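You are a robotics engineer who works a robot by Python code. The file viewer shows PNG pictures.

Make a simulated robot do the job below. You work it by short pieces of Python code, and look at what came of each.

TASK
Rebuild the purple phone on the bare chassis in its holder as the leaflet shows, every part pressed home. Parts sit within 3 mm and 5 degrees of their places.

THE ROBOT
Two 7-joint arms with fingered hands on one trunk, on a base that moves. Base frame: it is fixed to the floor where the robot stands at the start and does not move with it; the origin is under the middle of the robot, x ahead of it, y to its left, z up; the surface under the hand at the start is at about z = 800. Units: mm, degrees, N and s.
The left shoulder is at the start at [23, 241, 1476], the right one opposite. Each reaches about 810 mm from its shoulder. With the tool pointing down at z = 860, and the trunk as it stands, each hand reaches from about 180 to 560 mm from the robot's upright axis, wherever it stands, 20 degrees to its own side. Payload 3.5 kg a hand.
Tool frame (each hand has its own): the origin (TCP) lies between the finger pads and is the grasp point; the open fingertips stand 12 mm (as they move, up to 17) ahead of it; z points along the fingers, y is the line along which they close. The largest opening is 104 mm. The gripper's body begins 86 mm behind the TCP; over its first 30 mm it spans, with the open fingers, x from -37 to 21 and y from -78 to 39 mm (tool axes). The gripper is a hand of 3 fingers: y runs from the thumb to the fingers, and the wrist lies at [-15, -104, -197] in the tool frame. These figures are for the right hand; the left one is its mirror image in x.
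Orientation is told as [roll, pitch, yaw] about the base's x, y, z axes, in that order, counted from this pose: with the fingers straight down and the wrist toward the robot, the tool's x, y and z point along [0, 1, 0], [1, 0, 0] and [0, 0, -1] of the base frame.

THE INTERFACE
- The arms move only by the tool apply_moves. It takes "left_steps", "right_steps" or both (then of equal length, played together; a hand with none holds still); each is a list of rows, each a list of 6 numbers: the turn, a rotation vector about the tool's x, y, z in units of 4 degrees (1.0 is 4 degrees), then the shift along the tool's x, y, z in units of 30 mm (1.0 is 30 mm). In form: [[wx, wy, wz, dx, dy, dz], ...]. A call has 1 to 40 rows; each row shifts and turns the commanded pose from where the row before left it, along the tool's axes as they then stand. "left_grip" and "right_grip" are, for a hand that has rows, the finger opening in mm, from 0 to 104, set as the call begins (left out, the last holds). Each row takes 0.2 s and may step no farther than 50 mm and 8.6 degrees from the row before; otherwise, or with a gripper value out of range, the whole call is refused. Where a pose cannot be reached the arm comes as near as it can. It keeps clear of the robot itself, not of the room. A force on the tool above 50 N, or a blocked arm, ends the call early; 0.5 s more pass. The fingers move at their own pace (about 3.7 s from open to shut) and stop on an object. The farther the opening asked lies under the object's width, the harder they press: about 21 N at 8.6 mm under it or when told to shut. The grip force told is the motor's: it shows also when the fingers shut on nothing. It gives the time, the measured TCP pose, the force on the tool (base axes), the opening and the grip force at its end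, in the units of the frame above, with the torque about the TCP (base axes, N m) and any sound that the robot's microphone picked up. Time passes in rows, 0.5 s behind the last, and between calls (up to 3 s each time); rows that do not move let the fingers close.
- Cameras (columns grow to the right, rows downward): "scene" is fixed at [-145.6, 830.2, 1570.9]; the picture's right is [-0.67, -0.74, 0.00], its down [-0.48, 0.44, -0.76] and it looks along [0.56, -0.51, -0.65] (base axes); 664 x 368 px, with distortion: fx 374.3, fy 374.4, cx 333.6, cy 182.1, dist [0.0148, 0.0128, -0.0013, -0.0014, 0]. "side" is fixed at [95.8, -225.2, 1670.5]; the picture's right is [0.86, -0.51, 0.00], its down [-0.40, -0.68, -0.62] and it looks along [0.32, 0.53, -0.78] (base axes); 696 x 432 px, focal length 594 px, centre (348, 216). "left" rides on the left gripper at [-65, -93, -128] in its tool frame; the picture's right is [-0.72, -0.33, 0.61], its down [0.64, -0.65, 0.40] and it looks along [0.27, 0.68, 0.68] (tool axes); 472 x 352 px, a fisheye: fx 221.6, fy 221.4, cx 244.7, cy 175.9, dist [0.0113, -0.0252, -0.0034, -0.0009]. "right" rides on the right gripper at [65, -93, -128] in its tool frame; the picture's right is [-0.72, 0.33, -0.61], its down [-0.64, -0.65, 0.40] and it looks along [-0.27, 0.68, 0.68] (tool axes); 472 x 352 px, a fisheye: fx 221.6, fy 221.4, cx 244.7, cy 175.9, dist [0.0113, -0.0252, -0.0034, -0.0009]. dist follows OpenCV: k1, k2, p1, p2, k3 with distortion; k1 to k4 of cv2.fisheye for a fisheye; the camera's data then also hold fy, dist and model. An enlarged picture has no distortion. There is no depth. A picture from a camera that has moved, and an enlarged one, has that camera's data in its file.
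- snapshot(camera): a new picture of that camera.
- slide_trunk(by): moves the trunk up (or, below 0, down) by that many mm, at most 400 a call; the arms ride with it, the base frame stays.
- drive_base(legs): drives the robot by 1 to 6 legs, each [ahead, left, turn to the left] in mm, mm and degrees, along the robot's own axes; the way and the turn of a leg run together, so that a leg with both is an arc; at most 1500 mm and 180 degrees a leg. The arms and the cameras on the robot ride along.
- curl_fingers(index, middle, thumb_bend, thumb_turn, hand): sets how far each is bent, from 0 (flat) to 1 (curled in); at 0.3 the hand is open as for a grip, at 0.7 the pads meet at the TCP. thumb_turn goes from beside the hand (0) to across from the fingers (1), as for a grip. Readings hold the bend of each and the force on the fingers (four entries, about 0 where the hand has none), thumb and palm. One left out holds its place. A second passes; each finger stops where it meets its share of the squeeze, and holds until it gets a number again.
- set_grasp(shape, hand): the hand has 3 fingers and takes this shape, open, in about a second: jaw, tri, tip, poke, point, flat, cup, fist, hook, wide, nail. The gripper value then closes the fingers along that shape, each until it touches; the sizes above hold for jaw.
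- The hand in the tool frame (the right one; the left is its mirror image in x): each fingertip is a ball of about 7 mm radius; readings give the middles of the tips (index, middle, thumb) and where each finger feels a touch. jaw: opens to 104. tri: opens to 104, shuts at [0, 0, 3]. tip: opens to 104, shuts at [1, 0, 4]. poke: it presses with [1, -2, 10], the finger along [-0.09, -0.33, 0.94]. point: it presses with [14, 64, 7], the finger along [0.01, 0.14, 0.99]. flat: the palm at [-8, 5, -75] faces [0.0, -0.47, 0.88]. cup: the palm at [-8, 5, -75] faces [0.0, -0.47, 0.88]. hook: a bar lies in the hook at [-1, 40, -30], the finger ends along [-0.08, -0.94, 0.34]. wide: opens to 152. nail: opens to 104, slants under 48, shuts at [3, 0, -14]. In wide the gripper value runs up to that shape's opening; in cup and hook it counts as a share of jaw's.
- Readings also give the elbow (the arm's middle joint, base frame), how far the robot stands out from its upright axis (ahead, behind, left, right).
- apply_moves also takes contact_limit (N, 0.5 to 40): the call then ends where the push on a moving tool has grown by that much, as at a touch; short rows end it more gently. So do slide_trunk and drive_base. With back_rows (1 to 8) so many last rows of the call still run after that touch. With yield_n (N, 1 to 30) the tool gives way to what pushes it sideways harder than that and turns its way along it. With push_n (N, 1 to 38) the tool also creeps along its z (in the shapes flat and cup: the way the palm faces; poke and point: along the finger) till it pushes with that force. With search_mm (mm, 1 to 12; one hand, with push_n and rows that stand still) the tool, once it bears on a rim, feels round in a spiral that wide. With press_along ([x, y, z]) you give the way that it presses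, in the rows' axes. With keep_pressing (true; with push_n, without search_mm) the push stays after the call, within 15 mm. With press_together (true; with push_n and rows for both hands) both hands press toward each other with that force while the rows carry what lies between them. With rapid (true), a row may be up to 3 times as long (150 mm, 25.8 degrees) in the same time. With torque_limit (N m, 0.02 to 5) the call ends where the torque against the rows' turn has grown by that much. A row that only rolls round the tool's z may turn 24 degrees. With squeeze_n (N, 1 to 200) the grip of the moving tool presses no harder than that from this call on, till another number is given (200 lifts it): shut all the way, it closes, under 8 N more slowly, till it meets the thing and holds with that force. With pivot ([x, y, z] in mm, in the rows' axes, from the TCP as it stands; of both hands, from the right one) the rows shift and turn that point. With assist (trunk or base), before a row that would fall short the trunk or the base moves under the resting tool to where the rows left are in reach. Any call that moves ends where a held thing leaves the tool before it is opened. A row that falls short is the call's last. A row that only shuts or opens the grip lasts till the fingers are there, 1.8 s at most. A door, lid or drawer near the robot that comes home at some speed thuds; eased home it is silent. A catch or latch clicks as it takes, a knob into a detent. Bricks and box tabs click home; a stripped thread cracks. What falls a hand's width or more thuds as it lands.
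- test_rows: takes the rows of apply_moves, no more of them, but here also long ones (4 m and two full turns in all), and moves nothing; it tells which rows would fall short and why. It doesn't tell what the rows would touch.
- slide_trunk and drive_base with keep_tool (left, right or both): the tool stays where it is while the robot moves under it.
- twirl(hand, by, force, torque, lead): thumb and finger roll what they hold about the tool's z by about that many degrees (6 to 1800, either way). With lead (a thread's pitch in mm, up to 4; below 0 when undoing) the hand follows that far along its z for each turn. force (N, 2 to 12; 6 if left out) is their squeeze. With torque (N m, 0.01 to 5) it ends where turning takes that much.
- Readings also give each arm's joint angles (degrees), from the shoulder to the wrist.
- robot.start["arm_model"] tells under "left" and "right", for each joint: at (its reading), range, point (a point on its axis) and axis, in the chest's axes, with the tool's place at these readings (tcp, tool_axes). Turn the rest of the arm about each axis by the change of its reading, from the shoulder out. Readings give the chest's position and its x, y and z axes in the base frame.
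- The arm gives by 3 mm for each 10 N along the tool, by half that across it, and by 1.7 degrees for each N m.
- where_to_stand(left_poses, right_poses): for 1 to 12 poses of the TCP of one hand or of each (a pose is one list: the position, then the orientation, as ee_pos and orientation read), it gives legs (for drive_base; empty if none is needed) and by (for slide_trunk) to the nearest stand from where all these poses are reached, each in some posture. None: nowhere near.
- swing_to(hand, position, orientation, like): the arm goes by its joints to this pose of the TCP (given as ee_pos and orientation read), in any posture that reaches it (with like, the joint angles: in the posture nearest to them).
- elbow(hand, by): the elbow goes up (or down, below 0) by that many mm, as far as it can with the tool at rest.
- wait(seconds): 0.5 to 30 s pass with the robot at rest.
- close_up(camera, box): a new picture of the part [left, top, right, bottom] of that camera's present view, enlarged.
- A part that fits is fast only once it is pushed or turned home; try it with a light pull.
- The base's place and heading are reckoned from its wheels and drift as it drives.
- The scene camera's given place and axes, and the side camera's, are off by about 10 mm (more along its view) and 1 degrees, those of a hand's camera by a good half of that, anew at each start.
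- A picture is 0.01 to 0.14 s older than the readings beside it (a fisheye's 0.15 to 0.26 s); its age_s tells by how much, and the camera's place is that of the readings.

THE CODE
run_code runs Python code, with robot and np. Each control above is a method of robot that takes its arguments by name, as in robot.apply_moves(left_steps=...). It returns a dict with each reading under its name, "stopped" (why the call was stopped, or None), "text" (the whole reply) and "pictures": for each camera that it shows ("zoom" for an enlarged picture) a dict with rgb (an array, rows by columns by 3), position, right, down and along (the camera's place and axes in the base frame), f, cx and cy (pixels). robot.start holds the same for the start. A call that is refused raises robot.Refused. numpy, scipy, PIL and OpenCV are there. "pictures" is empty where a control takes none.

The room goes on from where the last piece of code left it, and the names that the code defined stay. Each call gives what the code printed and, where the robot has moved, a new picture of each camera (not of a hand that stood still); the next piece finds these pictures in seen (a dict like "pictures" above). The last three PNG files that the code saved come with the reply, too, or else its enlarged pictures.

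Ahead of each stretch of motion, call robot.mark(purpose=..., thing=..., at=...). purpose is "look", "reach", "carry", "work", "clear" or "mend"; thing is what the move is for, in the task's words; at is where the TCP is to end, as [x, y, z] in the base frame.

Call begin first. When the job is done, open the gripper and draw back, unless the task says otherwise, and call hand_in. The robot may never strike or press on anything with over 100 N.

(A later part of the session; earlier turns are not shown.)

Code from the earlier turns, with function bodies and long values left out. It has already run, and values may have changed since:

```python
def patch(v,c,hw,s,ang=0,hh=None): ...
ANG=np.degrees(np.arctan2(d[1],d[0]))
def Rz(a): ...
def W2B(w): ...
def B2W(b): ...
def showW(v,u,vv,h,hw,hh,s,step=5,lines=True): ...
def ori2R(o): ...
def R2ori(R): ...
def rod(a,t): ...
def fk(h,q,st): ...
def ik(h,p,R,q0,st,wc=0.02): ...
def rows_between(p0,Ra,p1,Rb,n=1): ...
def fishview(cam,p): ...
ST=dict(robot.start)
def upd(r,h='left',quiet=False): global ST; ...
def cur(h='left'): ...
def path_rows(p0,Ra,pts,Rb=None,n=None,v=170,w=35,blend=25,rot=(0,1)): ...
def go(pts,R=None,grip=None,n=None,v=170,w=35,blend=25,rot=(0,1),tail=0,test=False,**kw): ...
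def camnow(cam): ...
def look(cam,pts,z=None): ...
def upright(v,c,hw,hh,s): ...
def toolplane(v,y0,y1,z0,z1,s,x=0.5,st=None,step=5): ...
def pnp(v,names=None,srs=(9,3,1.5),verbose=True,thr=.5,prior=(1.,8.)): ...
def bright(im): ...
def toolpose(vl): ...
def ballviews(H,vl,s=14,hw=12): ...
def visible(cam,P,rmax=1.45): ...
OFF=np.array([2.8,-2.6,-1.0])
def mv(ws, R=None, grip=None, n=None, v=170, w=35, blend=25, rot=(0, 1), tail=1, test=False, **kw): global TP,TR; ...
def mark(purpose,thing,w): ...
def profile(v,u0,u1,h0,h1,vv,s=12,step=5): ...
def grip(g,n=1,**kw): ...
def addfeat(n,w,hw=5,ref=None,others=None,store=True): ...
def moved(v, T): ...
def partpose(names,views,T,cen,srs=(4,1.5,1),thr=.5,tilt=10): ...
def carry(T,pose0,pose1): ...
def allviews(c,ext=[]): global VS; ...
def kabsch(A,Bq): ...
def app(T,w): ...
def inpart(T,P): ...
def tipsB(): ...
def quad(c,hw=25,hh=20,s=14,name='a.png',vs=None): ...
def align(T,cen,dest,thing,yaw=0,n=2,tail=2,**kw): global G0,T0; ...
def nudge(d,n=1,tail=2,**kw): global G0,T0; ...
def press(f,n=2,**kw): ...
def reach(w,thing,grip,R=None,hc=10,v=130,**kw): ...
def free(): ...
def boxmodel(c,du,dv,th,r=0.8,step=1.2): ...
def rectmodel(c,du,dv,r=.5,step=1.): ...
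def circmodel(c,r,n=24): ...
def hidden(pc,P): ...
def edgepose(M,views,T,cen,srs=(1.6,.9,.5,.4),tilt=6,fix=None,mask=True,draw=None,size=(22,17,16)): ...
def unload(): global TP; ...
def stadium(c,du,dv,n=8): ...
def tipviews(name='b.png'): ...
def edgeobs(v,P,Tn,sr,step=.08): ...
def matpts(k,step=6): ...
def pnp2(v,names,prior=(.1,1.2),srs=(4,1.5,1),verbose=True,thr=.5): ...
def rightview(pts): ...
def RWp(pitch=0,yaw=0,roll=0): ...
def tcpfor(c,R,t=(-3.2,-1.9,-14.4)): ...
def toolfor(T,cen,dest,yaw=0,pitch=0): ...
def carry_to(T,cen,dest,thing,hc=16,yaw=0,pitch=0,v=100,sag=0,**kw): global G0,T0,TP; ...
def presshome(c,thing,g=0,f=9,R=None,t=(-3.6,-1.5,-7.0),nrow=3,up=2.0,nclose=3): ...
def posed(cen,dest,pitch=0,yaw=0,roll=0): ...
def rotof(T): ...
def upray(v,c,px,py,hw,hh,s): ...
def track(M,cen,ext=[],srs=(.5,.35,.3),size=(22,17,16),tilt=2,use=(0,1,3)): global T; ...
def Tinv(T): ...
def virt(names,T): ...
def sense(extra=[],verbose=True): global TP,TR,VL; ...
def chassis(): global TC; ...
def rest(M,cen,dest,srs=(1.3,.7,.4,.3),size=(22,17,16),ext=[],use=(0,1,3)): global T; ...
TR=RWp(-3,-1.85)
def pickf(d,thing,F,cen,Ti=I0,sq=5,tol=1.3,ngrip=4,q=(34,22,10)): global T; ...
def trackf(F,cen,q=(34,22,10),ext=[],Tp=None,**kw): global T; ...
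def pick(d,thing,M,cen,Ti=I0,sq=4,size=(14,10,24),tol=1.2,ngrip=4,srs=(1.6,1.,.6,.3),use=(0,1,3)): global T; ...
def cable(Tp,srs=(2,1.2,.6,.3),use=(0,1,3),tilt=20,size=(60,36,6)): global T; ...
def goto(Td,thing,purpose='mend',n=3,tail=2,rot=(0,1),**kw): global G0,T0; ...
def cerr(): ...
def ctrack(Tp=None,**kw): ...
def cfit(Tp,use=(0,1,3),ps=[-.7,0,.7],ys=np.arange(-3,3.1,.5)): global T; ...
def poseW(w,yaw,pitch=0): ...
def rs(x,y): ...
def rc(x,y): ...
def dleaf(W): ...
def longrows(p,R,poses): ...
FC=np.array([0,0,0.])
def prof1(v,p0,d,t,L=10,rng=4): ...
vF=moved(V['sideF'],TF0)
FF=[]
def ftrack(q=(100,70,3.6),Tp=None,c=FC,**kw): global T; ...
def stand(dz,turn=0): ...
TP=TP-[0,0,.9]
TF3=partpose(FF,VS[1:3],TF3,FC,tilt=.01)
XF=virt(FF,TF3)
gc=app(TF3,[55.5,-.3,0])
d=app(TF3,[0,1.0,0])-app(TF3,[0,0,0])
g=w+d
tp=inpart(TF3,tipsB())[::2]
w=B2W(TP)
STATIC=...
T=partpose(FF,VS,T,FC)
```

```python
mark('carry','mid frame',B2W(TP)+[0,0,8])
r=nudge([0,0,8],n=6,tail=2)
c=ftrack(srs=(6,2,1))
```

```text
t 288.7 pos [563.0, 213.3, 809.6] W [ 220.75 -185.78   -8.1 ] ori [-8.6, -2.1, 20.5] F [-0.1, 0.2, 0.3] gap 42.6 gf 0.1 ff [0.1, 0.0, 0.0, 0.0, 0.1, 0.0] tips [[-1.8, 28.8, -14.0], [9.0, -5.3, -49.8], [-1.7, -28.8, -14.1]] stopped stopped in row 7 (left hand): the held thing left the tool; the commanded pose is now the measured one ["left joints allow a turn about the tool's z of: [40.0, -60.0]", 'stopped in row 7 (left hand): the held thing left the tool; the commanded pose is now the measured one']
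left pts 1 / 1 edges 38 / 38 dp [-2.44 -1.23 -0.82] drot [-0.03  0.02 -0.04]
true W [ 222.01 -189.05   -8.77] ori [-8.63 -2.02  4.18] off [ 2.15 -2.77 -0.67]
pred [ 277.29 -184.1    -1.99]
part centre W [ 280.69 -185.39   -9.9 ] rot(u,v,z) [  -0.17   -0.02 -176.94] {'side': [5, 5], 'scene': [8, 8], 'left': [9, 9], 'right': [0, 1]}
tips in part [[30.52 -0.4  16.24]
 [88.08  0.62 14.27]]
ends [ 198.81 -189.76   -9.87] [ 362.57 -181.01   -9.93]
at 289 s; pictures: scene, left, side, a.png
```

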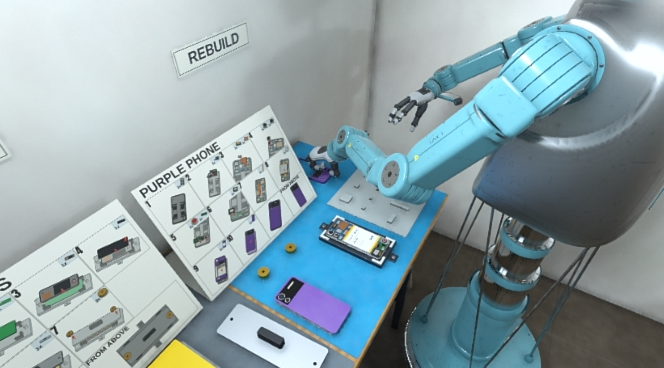

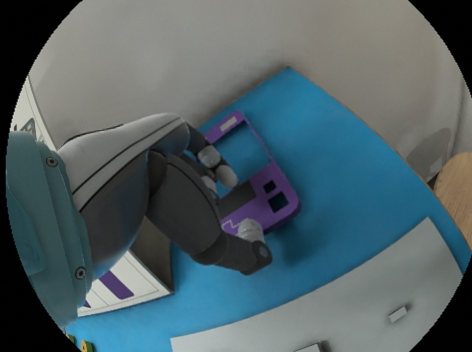

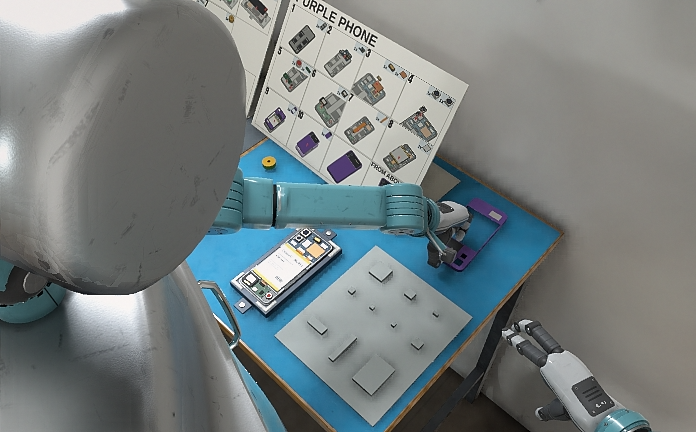

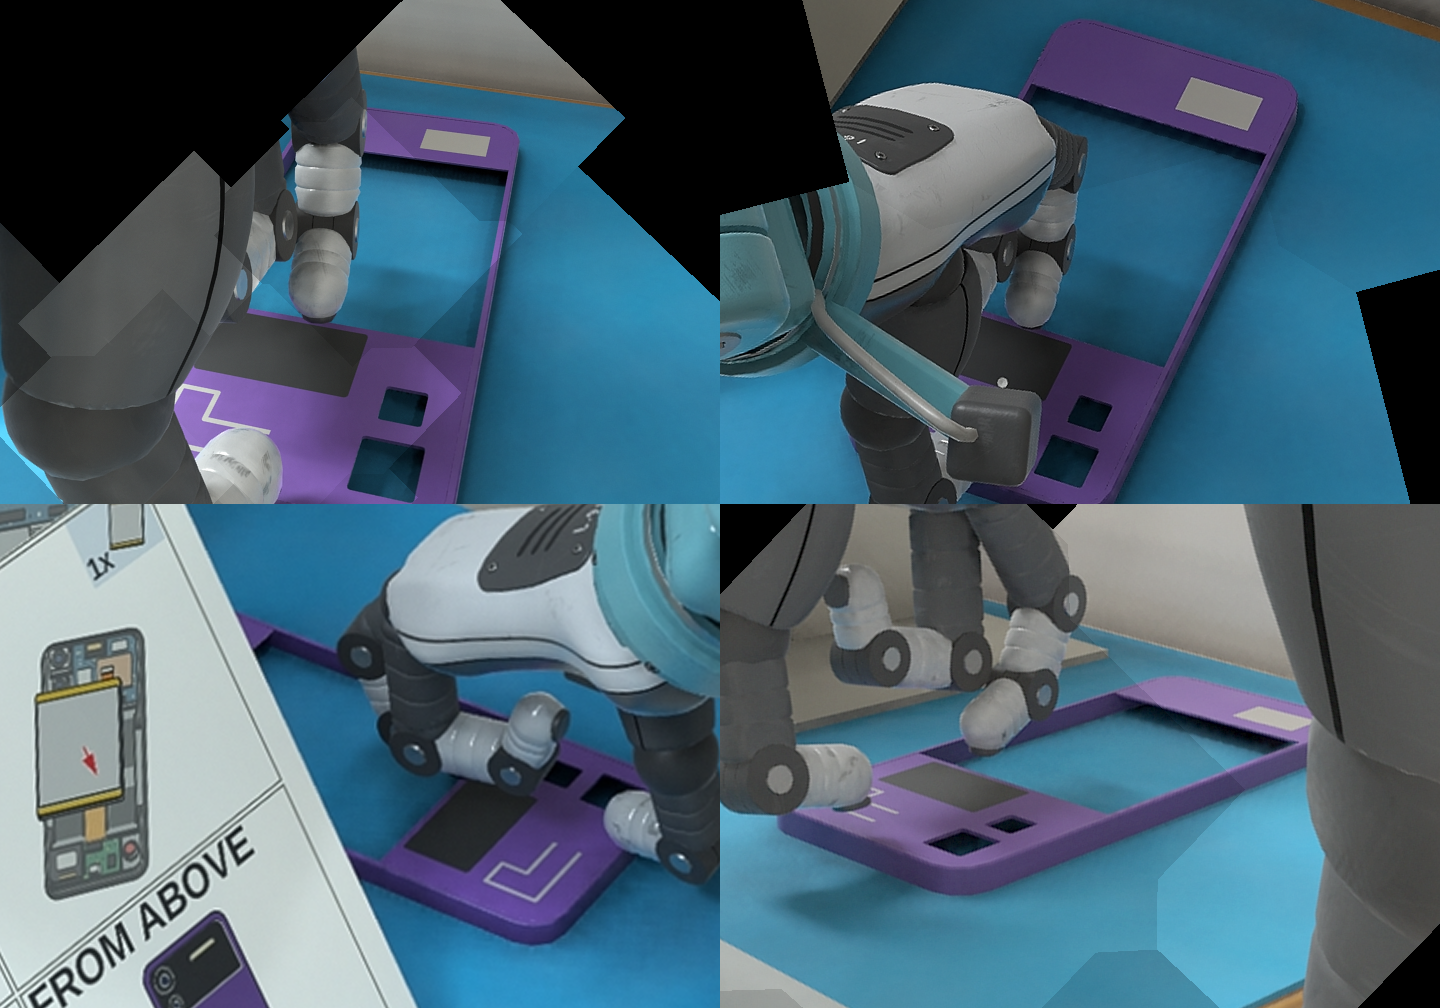

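```python
upd(robot.wait(seconds=.5))
c=ftrack(Tp=T,srs=(3,1.5,1)); TF4=partpose(FF,VS[1:3],posed(FC,np.r_[c[:2],-9.95],0,183.06,0),FC,tilt=.01)
XF=virt(FF,TF4); STATIC|=set(XF)
RF=RWp(-1,3.06,-9); gc=app(TF4,[55.5,0,0])
g=tcpfor(gc+[0,0,4.3],RF,(0,-.5,-10)); w=B2W(TP); print(g)
Td=posed(FC,[222,-212,-9.95],0,125,0); dR=Td[0]@TF4[0].T; p1=B2W(dR@(W2B(g-[0,0,5])-TF4[1])+Td[1]); print(p1)
print(robot.test_rows(left_steps=longrows(TP,TR,[(g,RF),(p1,dR@RF)]))['text'])
mark('mend','mid frame',g)
r=mv([g+[0,0,7],g],RF,n=4,blend=4,rot=(0,.6),tail=2,grip=54)
allviews(gc,[app(TF4,[-60,15,0])]); print(inpart(TF4,tipsB())[::2]); quad(gc,55,40,6.5)
```

```text
t 289.2 pos [563.1, 213.4, 809.5] W [ 220.87 -185.71   -8.2 ] ori [-8.6, -2.1, 20.5] F [-0.4, 0.3, -0.3] gap 45.6 gf 0.0 ff [0.1, 0.1, 0.0, 0.0, 0.1, 0.0] tips [[-0.8, 29.9, -13.8], [9.0, -4.4, -47.5], [-0.3, -31.1, -15.1]] stopped None ['left_mean force: [0.02, 0.13, -0.07]', 'right_mean force: [0.16, 0.37, 0.16]']
left pts 1 / 1 edges 38 / 38 dp [-2.46 -1.07 -0.46] drot [-0.02  0.01 -0.03]
true W [ 222.05 -188.84   -8.58] ori [-8.61 -2.03  4.18] off [ 2.03 -2.66 -0.38]
pred [ 280.69 -185.39   -9.9 ]
part centre W [ 280.72 -185.36   -9.84] rot(u,v,z) [  -0.13    0.01 -176.93] {'side': [5, 5], 'scene': [8, 8], 'left': [11, 11], 'right': [0, 1]}
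tips in part [[29.4  -1.55 16.07]
 [90.41 -1.05 15.13]]
ends [ 198.84 -189.75   -9.85] [ 362.6  -180.97   -9.83]
part centre W [ 280.79 -185.53   -9.97] rot(u,v,z) [  -0.      0.   -176.94] {'side': [5, 5], 'scene': [8, 8], 'left': [0, 0], 'right': [0, 0]}
[ 226.12 -190.02  -15.54]
[ 189.27 -167.98  -20.52]
every row is in reach
left fingertips at the last pose, as now bent (base frame): [[550.0, 206.0, 812.0], [533.0, 240.0, 843.0], [503.0, 245.0, 812.0]]
t 290.5 pos [569.0, 213.1, 802.9] W [ 226.44 -187.69  -14.8 ] ori [-8.9, -1.3, 19.6] F [0.5, -0.9, -0.2] gap 53.4 gf 0.0 ff [0.0, 0.0, 0.0, 0.0, 0.0, 0.1] tips [[0.2, 34.1, -10.0], [9.0, -4.4, -47.5], [0.1, -35.1, -10.9]] stopped None ['left_mean force: [0.28, -0.38, -0.02]', 'right_mean force: [-0.36, 0.31, -0.34]', "left joints allow a turn about the tool's z of: [30.0, -50.0]"]
left pts 10 / 10 edges 37 / 37 dp [-1.72 -0.21  0.24] drot [ 0.07 -0.04 -0.03]
true W [ 226.61 -190.24  -16.23] ori [-8.97 -1.11  3.14] off [ 0.9  -2.39 -1.42]
[[20.45  0.    4.25]
 [89.65  0.06  3.81]]
at 291 s; pictures: scene, left, side, a.png
```

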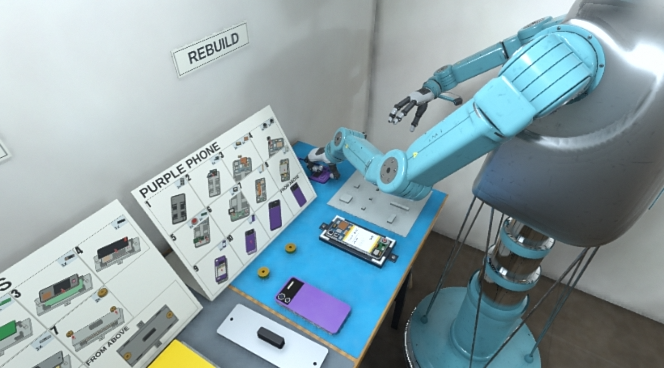

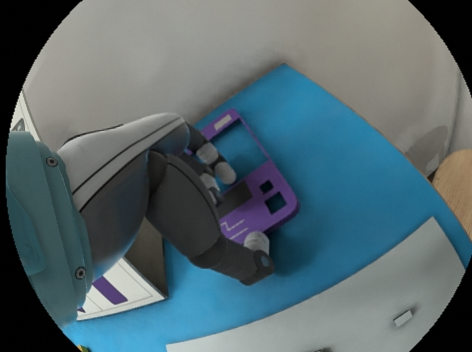

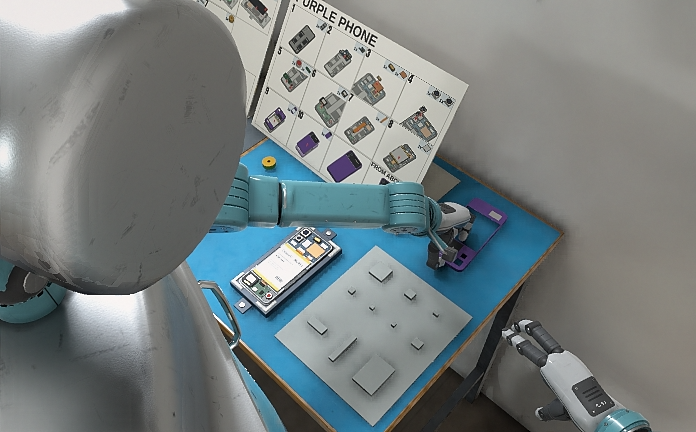

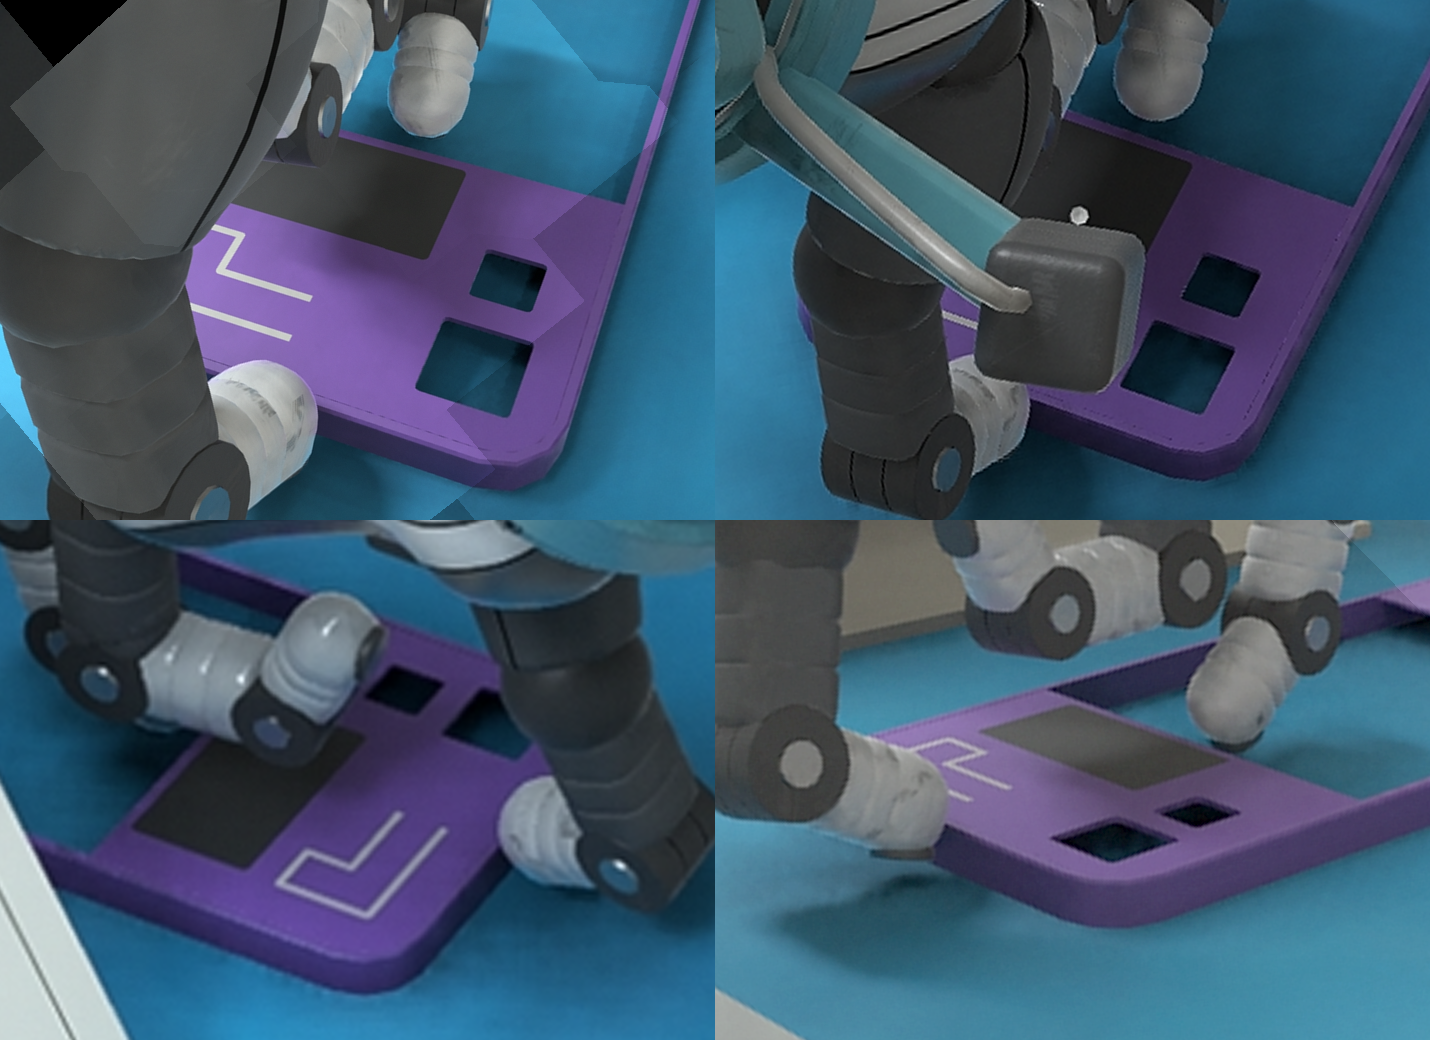

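```python
w=B2W(TP); d=app(TF4,[.4,0,0])-app(TF4,[0,0,0]); g=w+d; g[2]=-19.0
mark('mend','mid frame',g-[0,0,2])
STATIC-=set(XF)
r=mv([g],n=2,tail=0)
r=mv([[g[0],g[1],-21.0]],n=1,tail=4,grip=0,squeeze_n=4)
allviews(gc,[app(TF4,[-60,15,0])]); T=partpose(FF,VS,TF4,FC); tp=inpart(T,tipsB())[::2]; print(tp)
if tp[:,2].max()<3.6 and min(ST['left_finger forces'][0],ST['left_finger forces'][4])>1:
    Td=posed(FC,[223,-212,-9.95],0,125,0); Tf=posed(FC,np.r_[app(T,FC)[:2],-9.95],0,np.degrees(np.arctan2(T[0][1,0],T[0][0,0])),0); T=Tf
    G0=(TP.copy(),TR.copy()); T0=T; dR=Td[0]@T[0].T; w1=B2W(dR@(TP-T[1])+Td[1])
    mark('carry','mid frame',w1)
    r=mv([w1],dR@TR,n=14,tail=2,push_n=2.5,press_along=[float(x) for x in TR.T@[0,0,-1.]])
    c=ftrack(srs=(8,3,1.5,1))
```

```text
t 291.3 pos [567.7, 213.1, 800.0] W [ 225.19 -187.32  -17.7 ] ori [-8.9, -1.3, 19.6] F [0.4, 0.1, 0.7] gap 53.4 gf 0.1 ff [0.1, 0.1, 0.0, 0.0, 0.7, 0.1] tips [[0.2, 34.1, -10.0], [9.0, -4.4, -47.5], [0.1, -35.1, -10.9]] stopped None ['left_touch: [-, -, [4.5, -31.2, -2.2]]', "left joints allow a turn about the tool's z of: [30.0, -50.0]"]
t 292.6 pos [567.2, 211.5, 798.7] W [ 224.26 -188.71  -19.  ] ori [-9.1, -1.2, 19.6] F [0.1, -0.1, 3.6] gap 45.4 gf 4.1 ff [3.9, 0.0, 0.0, 0.0, 3.3, 0.1] tips [[-0.9, 30.9, -14.2], [8.9, -3.9, -53.9], [-0.4, -31.5, -14.1]] stopped None ['left_mean force: [-0.12, -0.25, 2.3]', 'left_touch: [[0.1, 27.4, -6.8], -, [1.7, -25.4, -6.6]]', 'right_mean force: [-0.32, -0.05, 0.05]', "left joints allow a turn about the tool's z of: [30.0, -50.0]"]
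left pts 1 / 1 edges 37 / 37 dp [-0.91 -0.77  0.02] drot [-0.01  0.02 -0.03]
true W [ 225.62 -190.95  -18.95] ori [-8.98 -1.29  3.17] off [ 1.95 -1.76  0.05]
part centre W [ 281.71 -185.74   -9.89] rot(u,v,z) [  -0.13    0.31 -176.6 ] {'side': [1, 5], 'scene': [7, 7], 'left': [4, 6], 'right': [8, 8]}
[[25.69  0.66  5.94]
 [88.08 -0.06  4.7 ]]
at 293 s; pictures: scene, left, side, 4906_zoom.png, 4907_zoom.png, 4908_zoom.png
```

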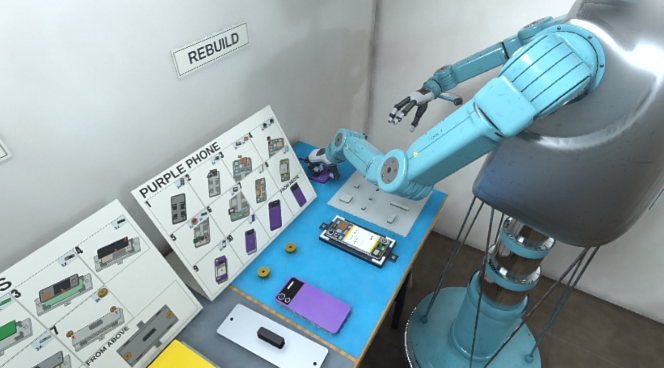

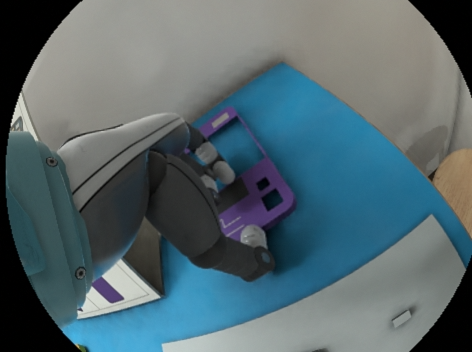

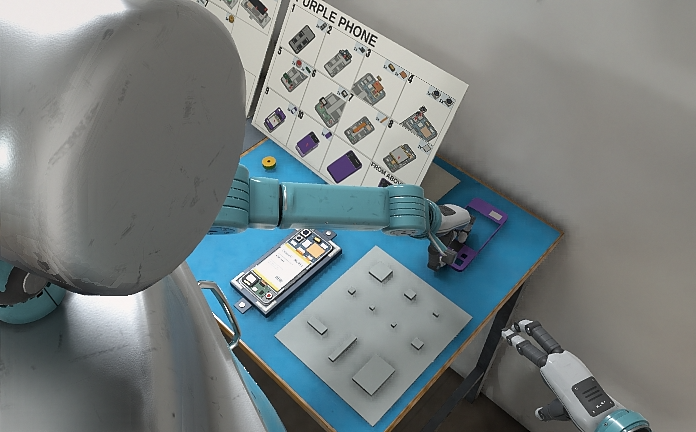

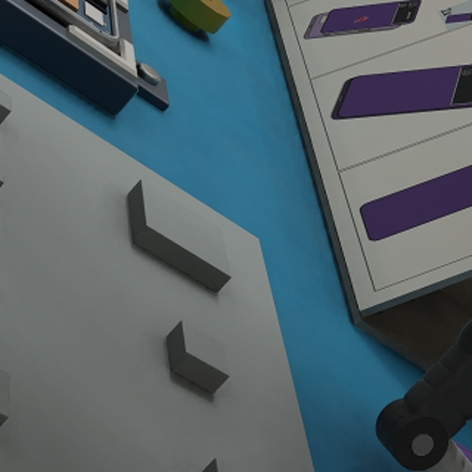

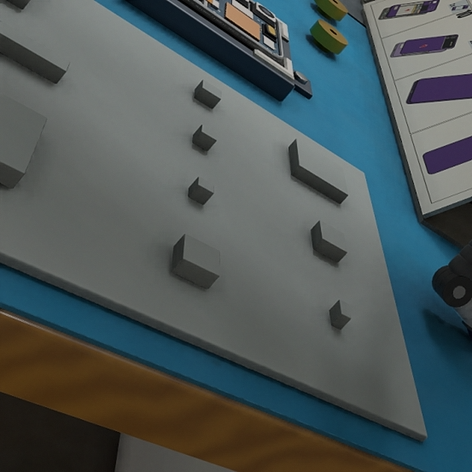

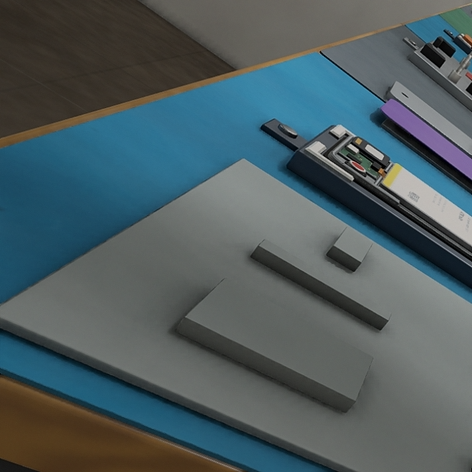

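```python
Tf=posed(FC,np.r_[app(T,FC)[:2],-9.95],0,np.degrees(np.arctan2(T[0][1,0],T[0][0,0])),0); T=Tf
Td=posed(FC,[207,-212,-9.95],0,126,0)
G0=(TP.copy(),TR.copy()); T0=T; dR=Td[0]@T[0].T; w1=B2W(dR@(TP-T[1])+Td[1]); w0=B2W(TP); R0_=TR.copy(); ang=np.degrees(np.arctan2(dR[1,0],dR[0,0])); print(w0,w1,ang)
seq=[(w0+(w1-w0)*f+[0,0,z],Rz(ang*f)@R0_) for f,z in [(.08,5),(.33,8),(.62,9),(.88,9),(1,7),(1,4.5)]]
rows=longrows(TP-[0,0,.8],TR,seq); print(np.array(rows).round(2))
print(robot.test_rows(left_steps=rows)['text'])
mark('carry','mid frame',seq[-1][0])
r=upd(robot.apply_moves(left_steps=rows,rapid=True))
TP=cur()[0]+OFF; TR=cur()[1]
w=B2W(TP); mark('clear','mid frame',w+[0,0,6])
r=mv([w+[0,0,4]],n=2,tail=2,grip=56)
c=ftrack(Tp=posed(FC,[207,-212,-8],0,126,0),srs=(8,3,1.5,1))
```

```text
[ 225.62 -190.95  -18.95] [ 172.39 -167.56  -18.95] -57.40268008506268
[[ 0.18 -0.03  1.13  0.04 -0.13 -0.2 ]
 [ 0.56 -0.08  3.54  0.16 -0.45 -0.14]
 [ 0.65 -0.09  4.11  0.07 -0.56 -0.06]
 [ 0.58 -0.08  3.68 -0.08 -0.5   0.  ]
 [ 0.27 -0.04  1.7  -0.08 -0.21  0.08]
 [ 0.    0.    0.    0.01 -0.    0.08]]
every row is in reach
left fingertips at the last pose, as now bent (base frame): [[535.0, 203.0, 818.0], [517.0, 238.0, 855.0], [486.0, 241.0, 817.0]]
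t 293.8 pos [518.8, 221.8, 807.6] W [ 180.83 -164.99  -10.1 ] ori [-9.0, -1.0, -30.2] F [-0.8, 0.5, 0.6] gap 35.8 gf 0.1 ff [0.0, 0.0, 0.0, 0.1, 0.0, 0.0] tips [[-2.5, 24.1, -14.3], [8.9, -3.9, -47.8], [-1.7, -25.0, -14.4]] stopped stopped in row 5 (left hand): the held thing left the tool; the commanded pose is now the measured one ["left joints allow a turn about the tool's z of: [30.0, 0.0]", 'stopped in row 5 (left hand): the held thing left the tool; the commanded pose is now the measured one']
t 294.8 pos [519.4, 221.2, 810.4] W [ 181.23 -165.74   -7.3 ] ori [-9.0, -1.0, -30.2] F [-0.5, -0.1, 0.3] gap 55.8 gf 0.0 ff [0.2, 0.1, 0.0, 0.0, 0.0, 0.0] tips [[-1.0, 35.4, -8.0], [9.3, -3.5, -46.8], [-0.3, -35.9, -9.5]] stopped None ['left_mean force: [0.2, 0.41, 0.23]', 'right_mean force: [0.11, -0.34, 0.05]', "left joints allow a turn about the tool's z of: [30.0, 0.0]"]
left pts 2 / 2 edges 40 / 40 dp [-1.28  1.62 -0.14] drot [0.01 0.03 0.06]
true W [ 181.74 -168.63   -7.19] ori [ -9.11  -0.95 -46.72] off [ 1.32 -2.63  0.11]
pred [ 207. -212.   -8.]
part centre W [ 201.19 -201.61    1.82] rot(u,v,z) [ -7.09  -1.19 129.62] {'side': [0, 0], 'scene': [1, 1], 'left': [1, 1], 'right': [0, 0]}
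tips in part [[ 2.62 -8.46 -1.48]
 [73.84 -4.71 -2.31]]
ends [ 148.9  -138.46    3.53] [ 253.47 -264.76    0.11]
at 295 s; pictures: scene, left, side, a.png
```

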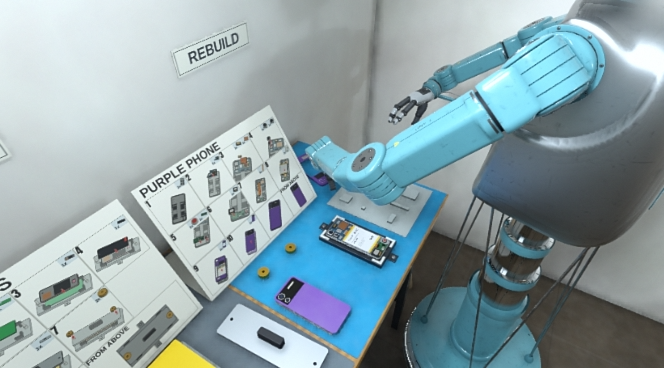

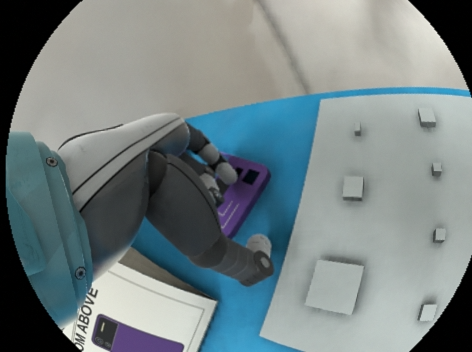

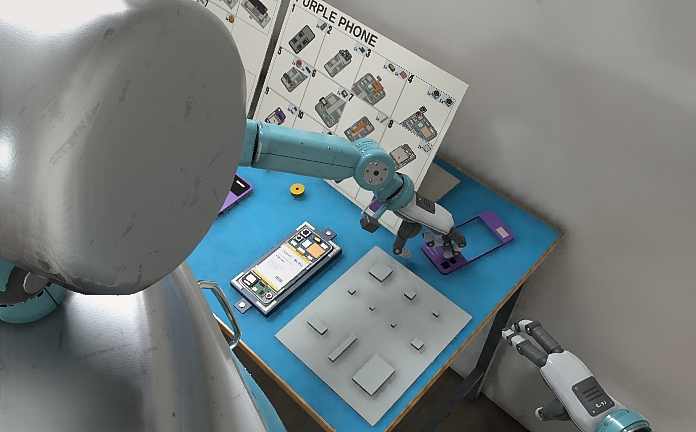

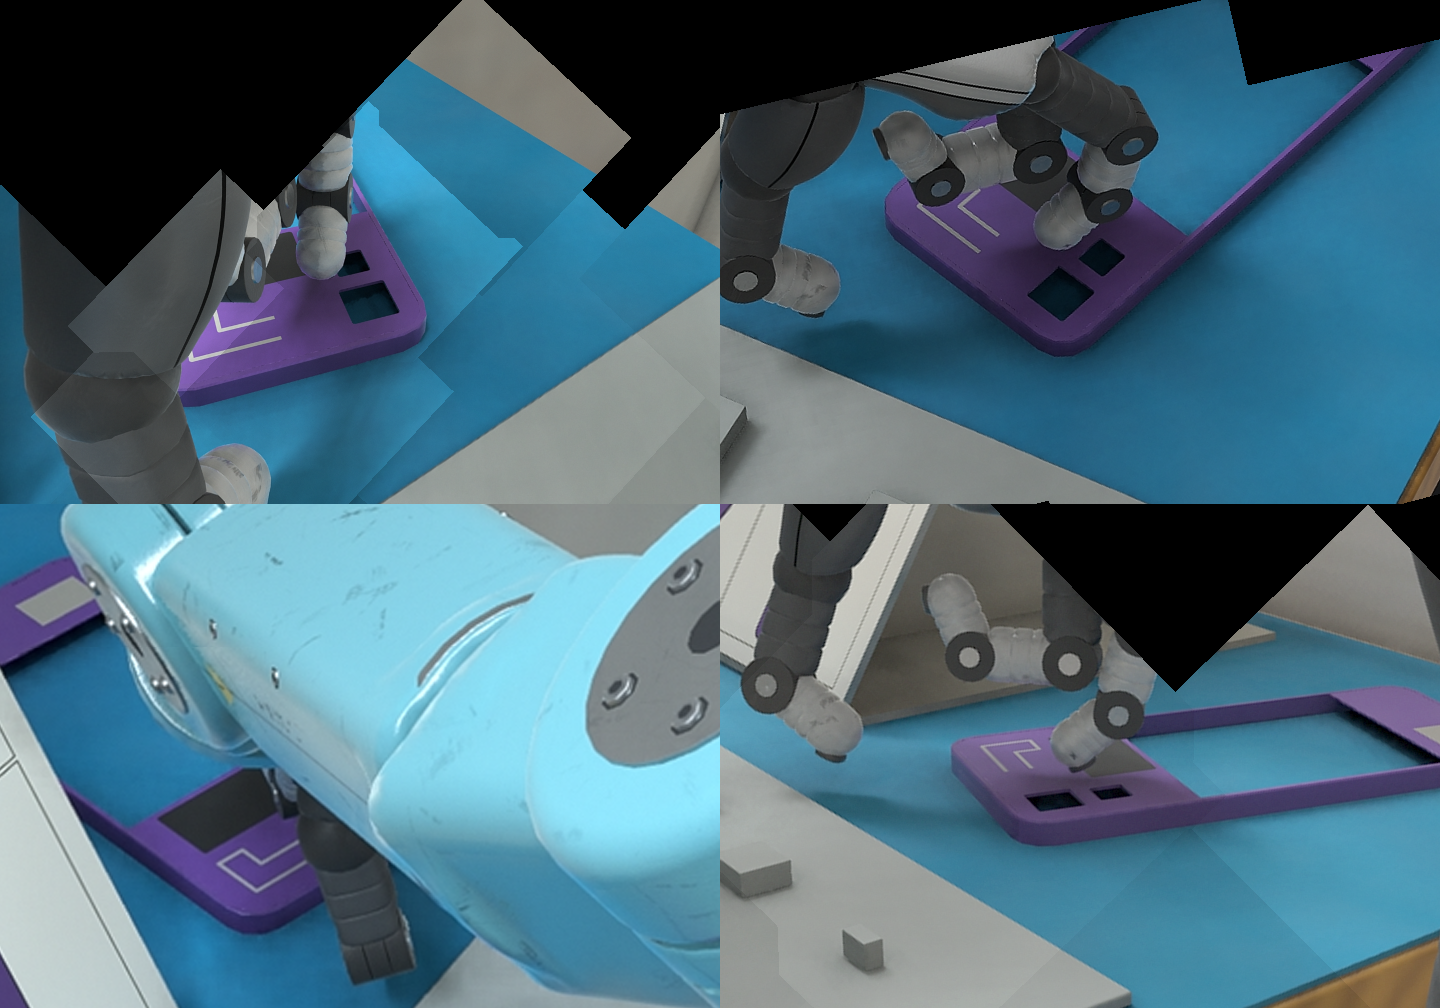

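```python
def findframe(views,h=-9.95,u=(230,290),v=(-240,-180),ya=(140,175)):
    uu,vv=np.meshgrid(np.arange(-86,87,1.5),np.arange(-41,42,1.5),indexing='ij'); Wm=np.stack([uu,vv,0*uu],-1)
    ref=vF.sample(W2B(Wm)).astype(float); pur=lambda im:(im[...,0]>im[...,1]+12)&(im[...,2]>im[...,1]+25); m=pur(ref)
    vw=views[0]; c=W2B([np.mean(u),np.mean(v),h]); big_=pur(patch(vw,c,150,2,ANG).astype(float)); best=(-1e9,)
    X=Wm[...,:2].reshape(-1,2); wt=np.where(m.ravel(),1,-1.)
    for a in np.arange(ya[0],ya[1],1.5):
        Y=X@Rz(a)[:2,:2].T
        for cu_ in np.arange(u[0],u[1],2.):
            i=np.clip(((150-(Y[:,0]+cu_-np.mean(u)))*2).astype(int),0,599)
            for cv_ in np.arange(v[0],v[1],2.):
                j=np.clip(((150-(Y[:,1]+cv_-np.mean(v)))*2).astype(int),0,599); s=wt@big_[i,j]
                if s>best[0]: best=(s,cu_,cv_,a)
    print(best,m.sum()); return posed(FC,[best[1],best[2],h],0,best[3],0)
vs_=look('side',[W2B([u,v,-10]) for u in (200,265,330) for v in (-170,-250)])
Tg=findframe([vs_]); c=ftrack(Tp=Tg,srs=(4,2,1)); print(ST['left_joint angles'])
```

```text
(np.float64(1503.0), np.float64(264.0), np.float64(-196.0), np.float64(164.0)) 2187
left pts 2 / 2 edges 42 / 42 dp [-1.28  1.62 -0.15] drot [0.01 0.03 0.06]
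true W [ 181.75 -168.63   -7.19] ori [ -9.11  -0.95 -46.72] off [ 1.32 -2.62  0.11]
pred [ 264.   -196.     -9.95]
part centre W [ 265.2  -196.46  -10.17] rot(u,v,z) [ -0.22   0.11 163.7 ] {'side': [7, 7], 'scene': [9, 9], 'left': [4, 4], 'right': [9, 10]}
tips in part [[ 57.34  14.28  11.79]
 [118.37 -22.63  11.95]]
ends [ 186.5  -173.45  -10.33] [ 343.91 -219.47  -10.02]
[38.9, 33.6, -56.5, 61.3, 75.4, -33.4, -21.0]
at 295 s; pictures: a.png
```

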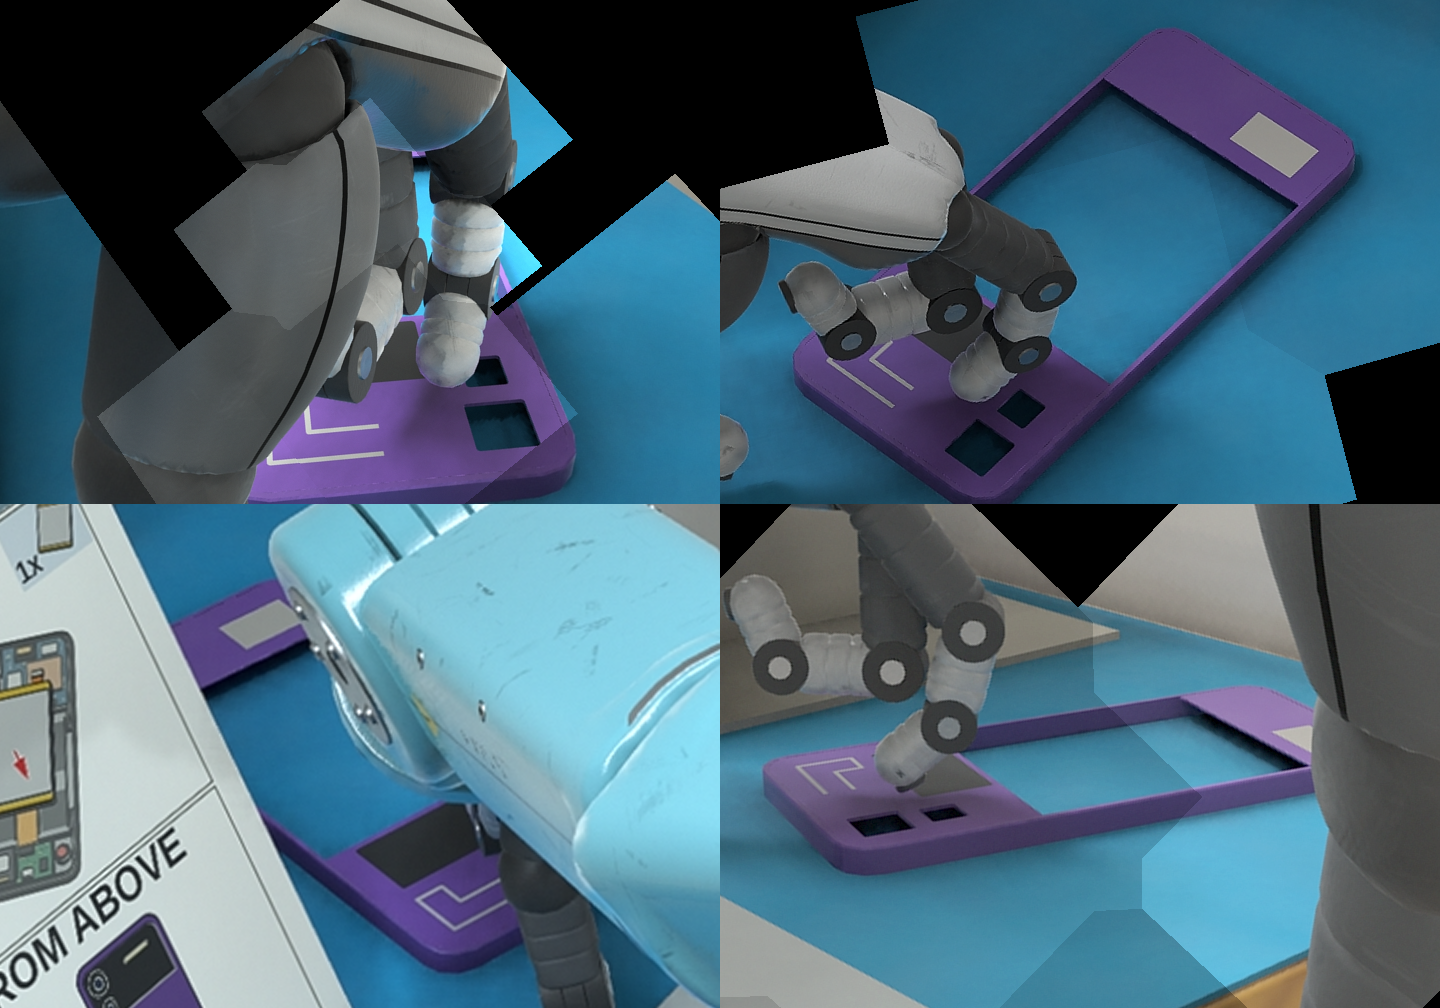

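```python
TF5=partpose(FF,VS[1:3],posed(FC,np.r_[c[:2],-9.95],0,163.7,0),FC,tilt=.01)
XF=virt(FF,TF5); STATIC|=set(XF)
RF=RWp(-.3,-16.3,0); gc=app(TF5,[55.5,1.5,0])
g=tcpfor(gc+[0,0,3.0],RF,(0,-.6,3.5)); w=B2W(TP); print(g)
Td=posed(FC,[211,-212,-9.95],0,110,0); dR=Td[0]@TF5[0].T; p1=B2W(dR@(W2B(g-[0,0,3])-TF5[1])+Td[1]); print(p1)
t=robot.test_rows(left_steps=longrows(TP,TR,[(g+[0,0,15],RF),(g,RF),(p1,dR@RF),(p1+[0,0,15],dR@RF),([210,-208,10],RWp(0,20,0)),([210,-208,-12],RWp(0,20,0))]))['text']; print(t)
if t.startswith('every'):
    mark('mend','mid frame',g)
    r=mv([w+[2,-1,12],[g[0],g[1],11]],RF,w=38,blend=10,rot=(.1,1),tail=0)
    if r['stopped'] is None:
        r=upd(robot.set_grasp(shape='jaw',hand='left'))
        r=mv([g+[0,0,7],g],RF,n=6,tail=2,grip=61,squeeze_n=5)
    allviews(gc,[app(TF5,[-60,15,0])]); print(inpart(TF5,tipsB())); quad(gc,55,40,6.5)
```

```text
part centre W [ 265.03 -196.38   -9.94] rot(u,v,z) [  0.    0.  163.7] {'side': [7, 7], 'scene': [9, 9], 'left': [0, 0], 'right': [0, 0]}
[ 211.89 -182.4    -3.44]
[ 190.81 -160.91   -6.45]
every row is in reach
left fingertips at the last pose, as now bent (base frame): [[586.0, 213.0, 815.0], [549.0, 197.0, 854.0], [529.0, 171.0, 815.0]]
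t 296.7 pos [552.1, 216.2, 829.8] W [ 211.13 -179.88   12.1 ] ori [0.2, -0.4, 0.1] F [0.2, -0.6, 0.7] gap 55.6 gf 0.1 ff [0.0, 0.0, 0.1, 0.1, 0.0, 0.0] tips [[-1.0, 35.4, -8.0], [9.3, -3.5, -46.8], [-0.3, -35.9, -9.5]] stopped None ["left joints allow a turn about the tool's z of: [30.0, -80.0]"]
t 297.6 pos [551.6, 215.7, 829.9] W [ 210.51 -180.22   12.2 ] ori [0.1, -0.4, 0.1] F [-0.2, 0.9, -0.1] gap 94.0 gf 0.1 ff [0.1, 0.1, 0.0, 0.1, 0.0, 0.0] tips [[-4.5, 56.0, 4.0], [10.2, 52.2, 3.9], [-0.4, -58.4, 2.5]] stopped None []
t 299.7 pos [551.9, 218.5, 813.9] W [ 211.6  -177.62   -3.8 ] ori [0.1, -0.4, 0.1] F [0.0, -0.1, 0.2] gap 62.2 gf 0.0 ff [0.0, 0.0, 0.0, 0.0, 0.0, 0.0] tips [[-5.6, 37.7, 3.8], [10.9, 36.8, 4.3], [0.5, -38.2, 3.3]] stopped None ['left_mean force: [0.21, 0.19, -0.15]', 'right_mean force: [0.47, 0.21, 0.03]', "left joints allow a turn about the tool's z of: [30.0, -70.0]"]
left pts 8 / 8 edges 36 / 36 dp [-2.07 -1.16 -0.71] drot [-0.06 -0.03  0.  ]
true W [ 212.12 -181.56   -3.18] ori [  0.09  -0.45 -16.37] off [ 1.62 -3.63  0.62]
[[ 17.22   6.27   3.24]
 [ 18.1  -10.23   2.76]
 [ 93.11   0.08   3.16]]
at 300 s; pictures: scene, left, side, a.png
```

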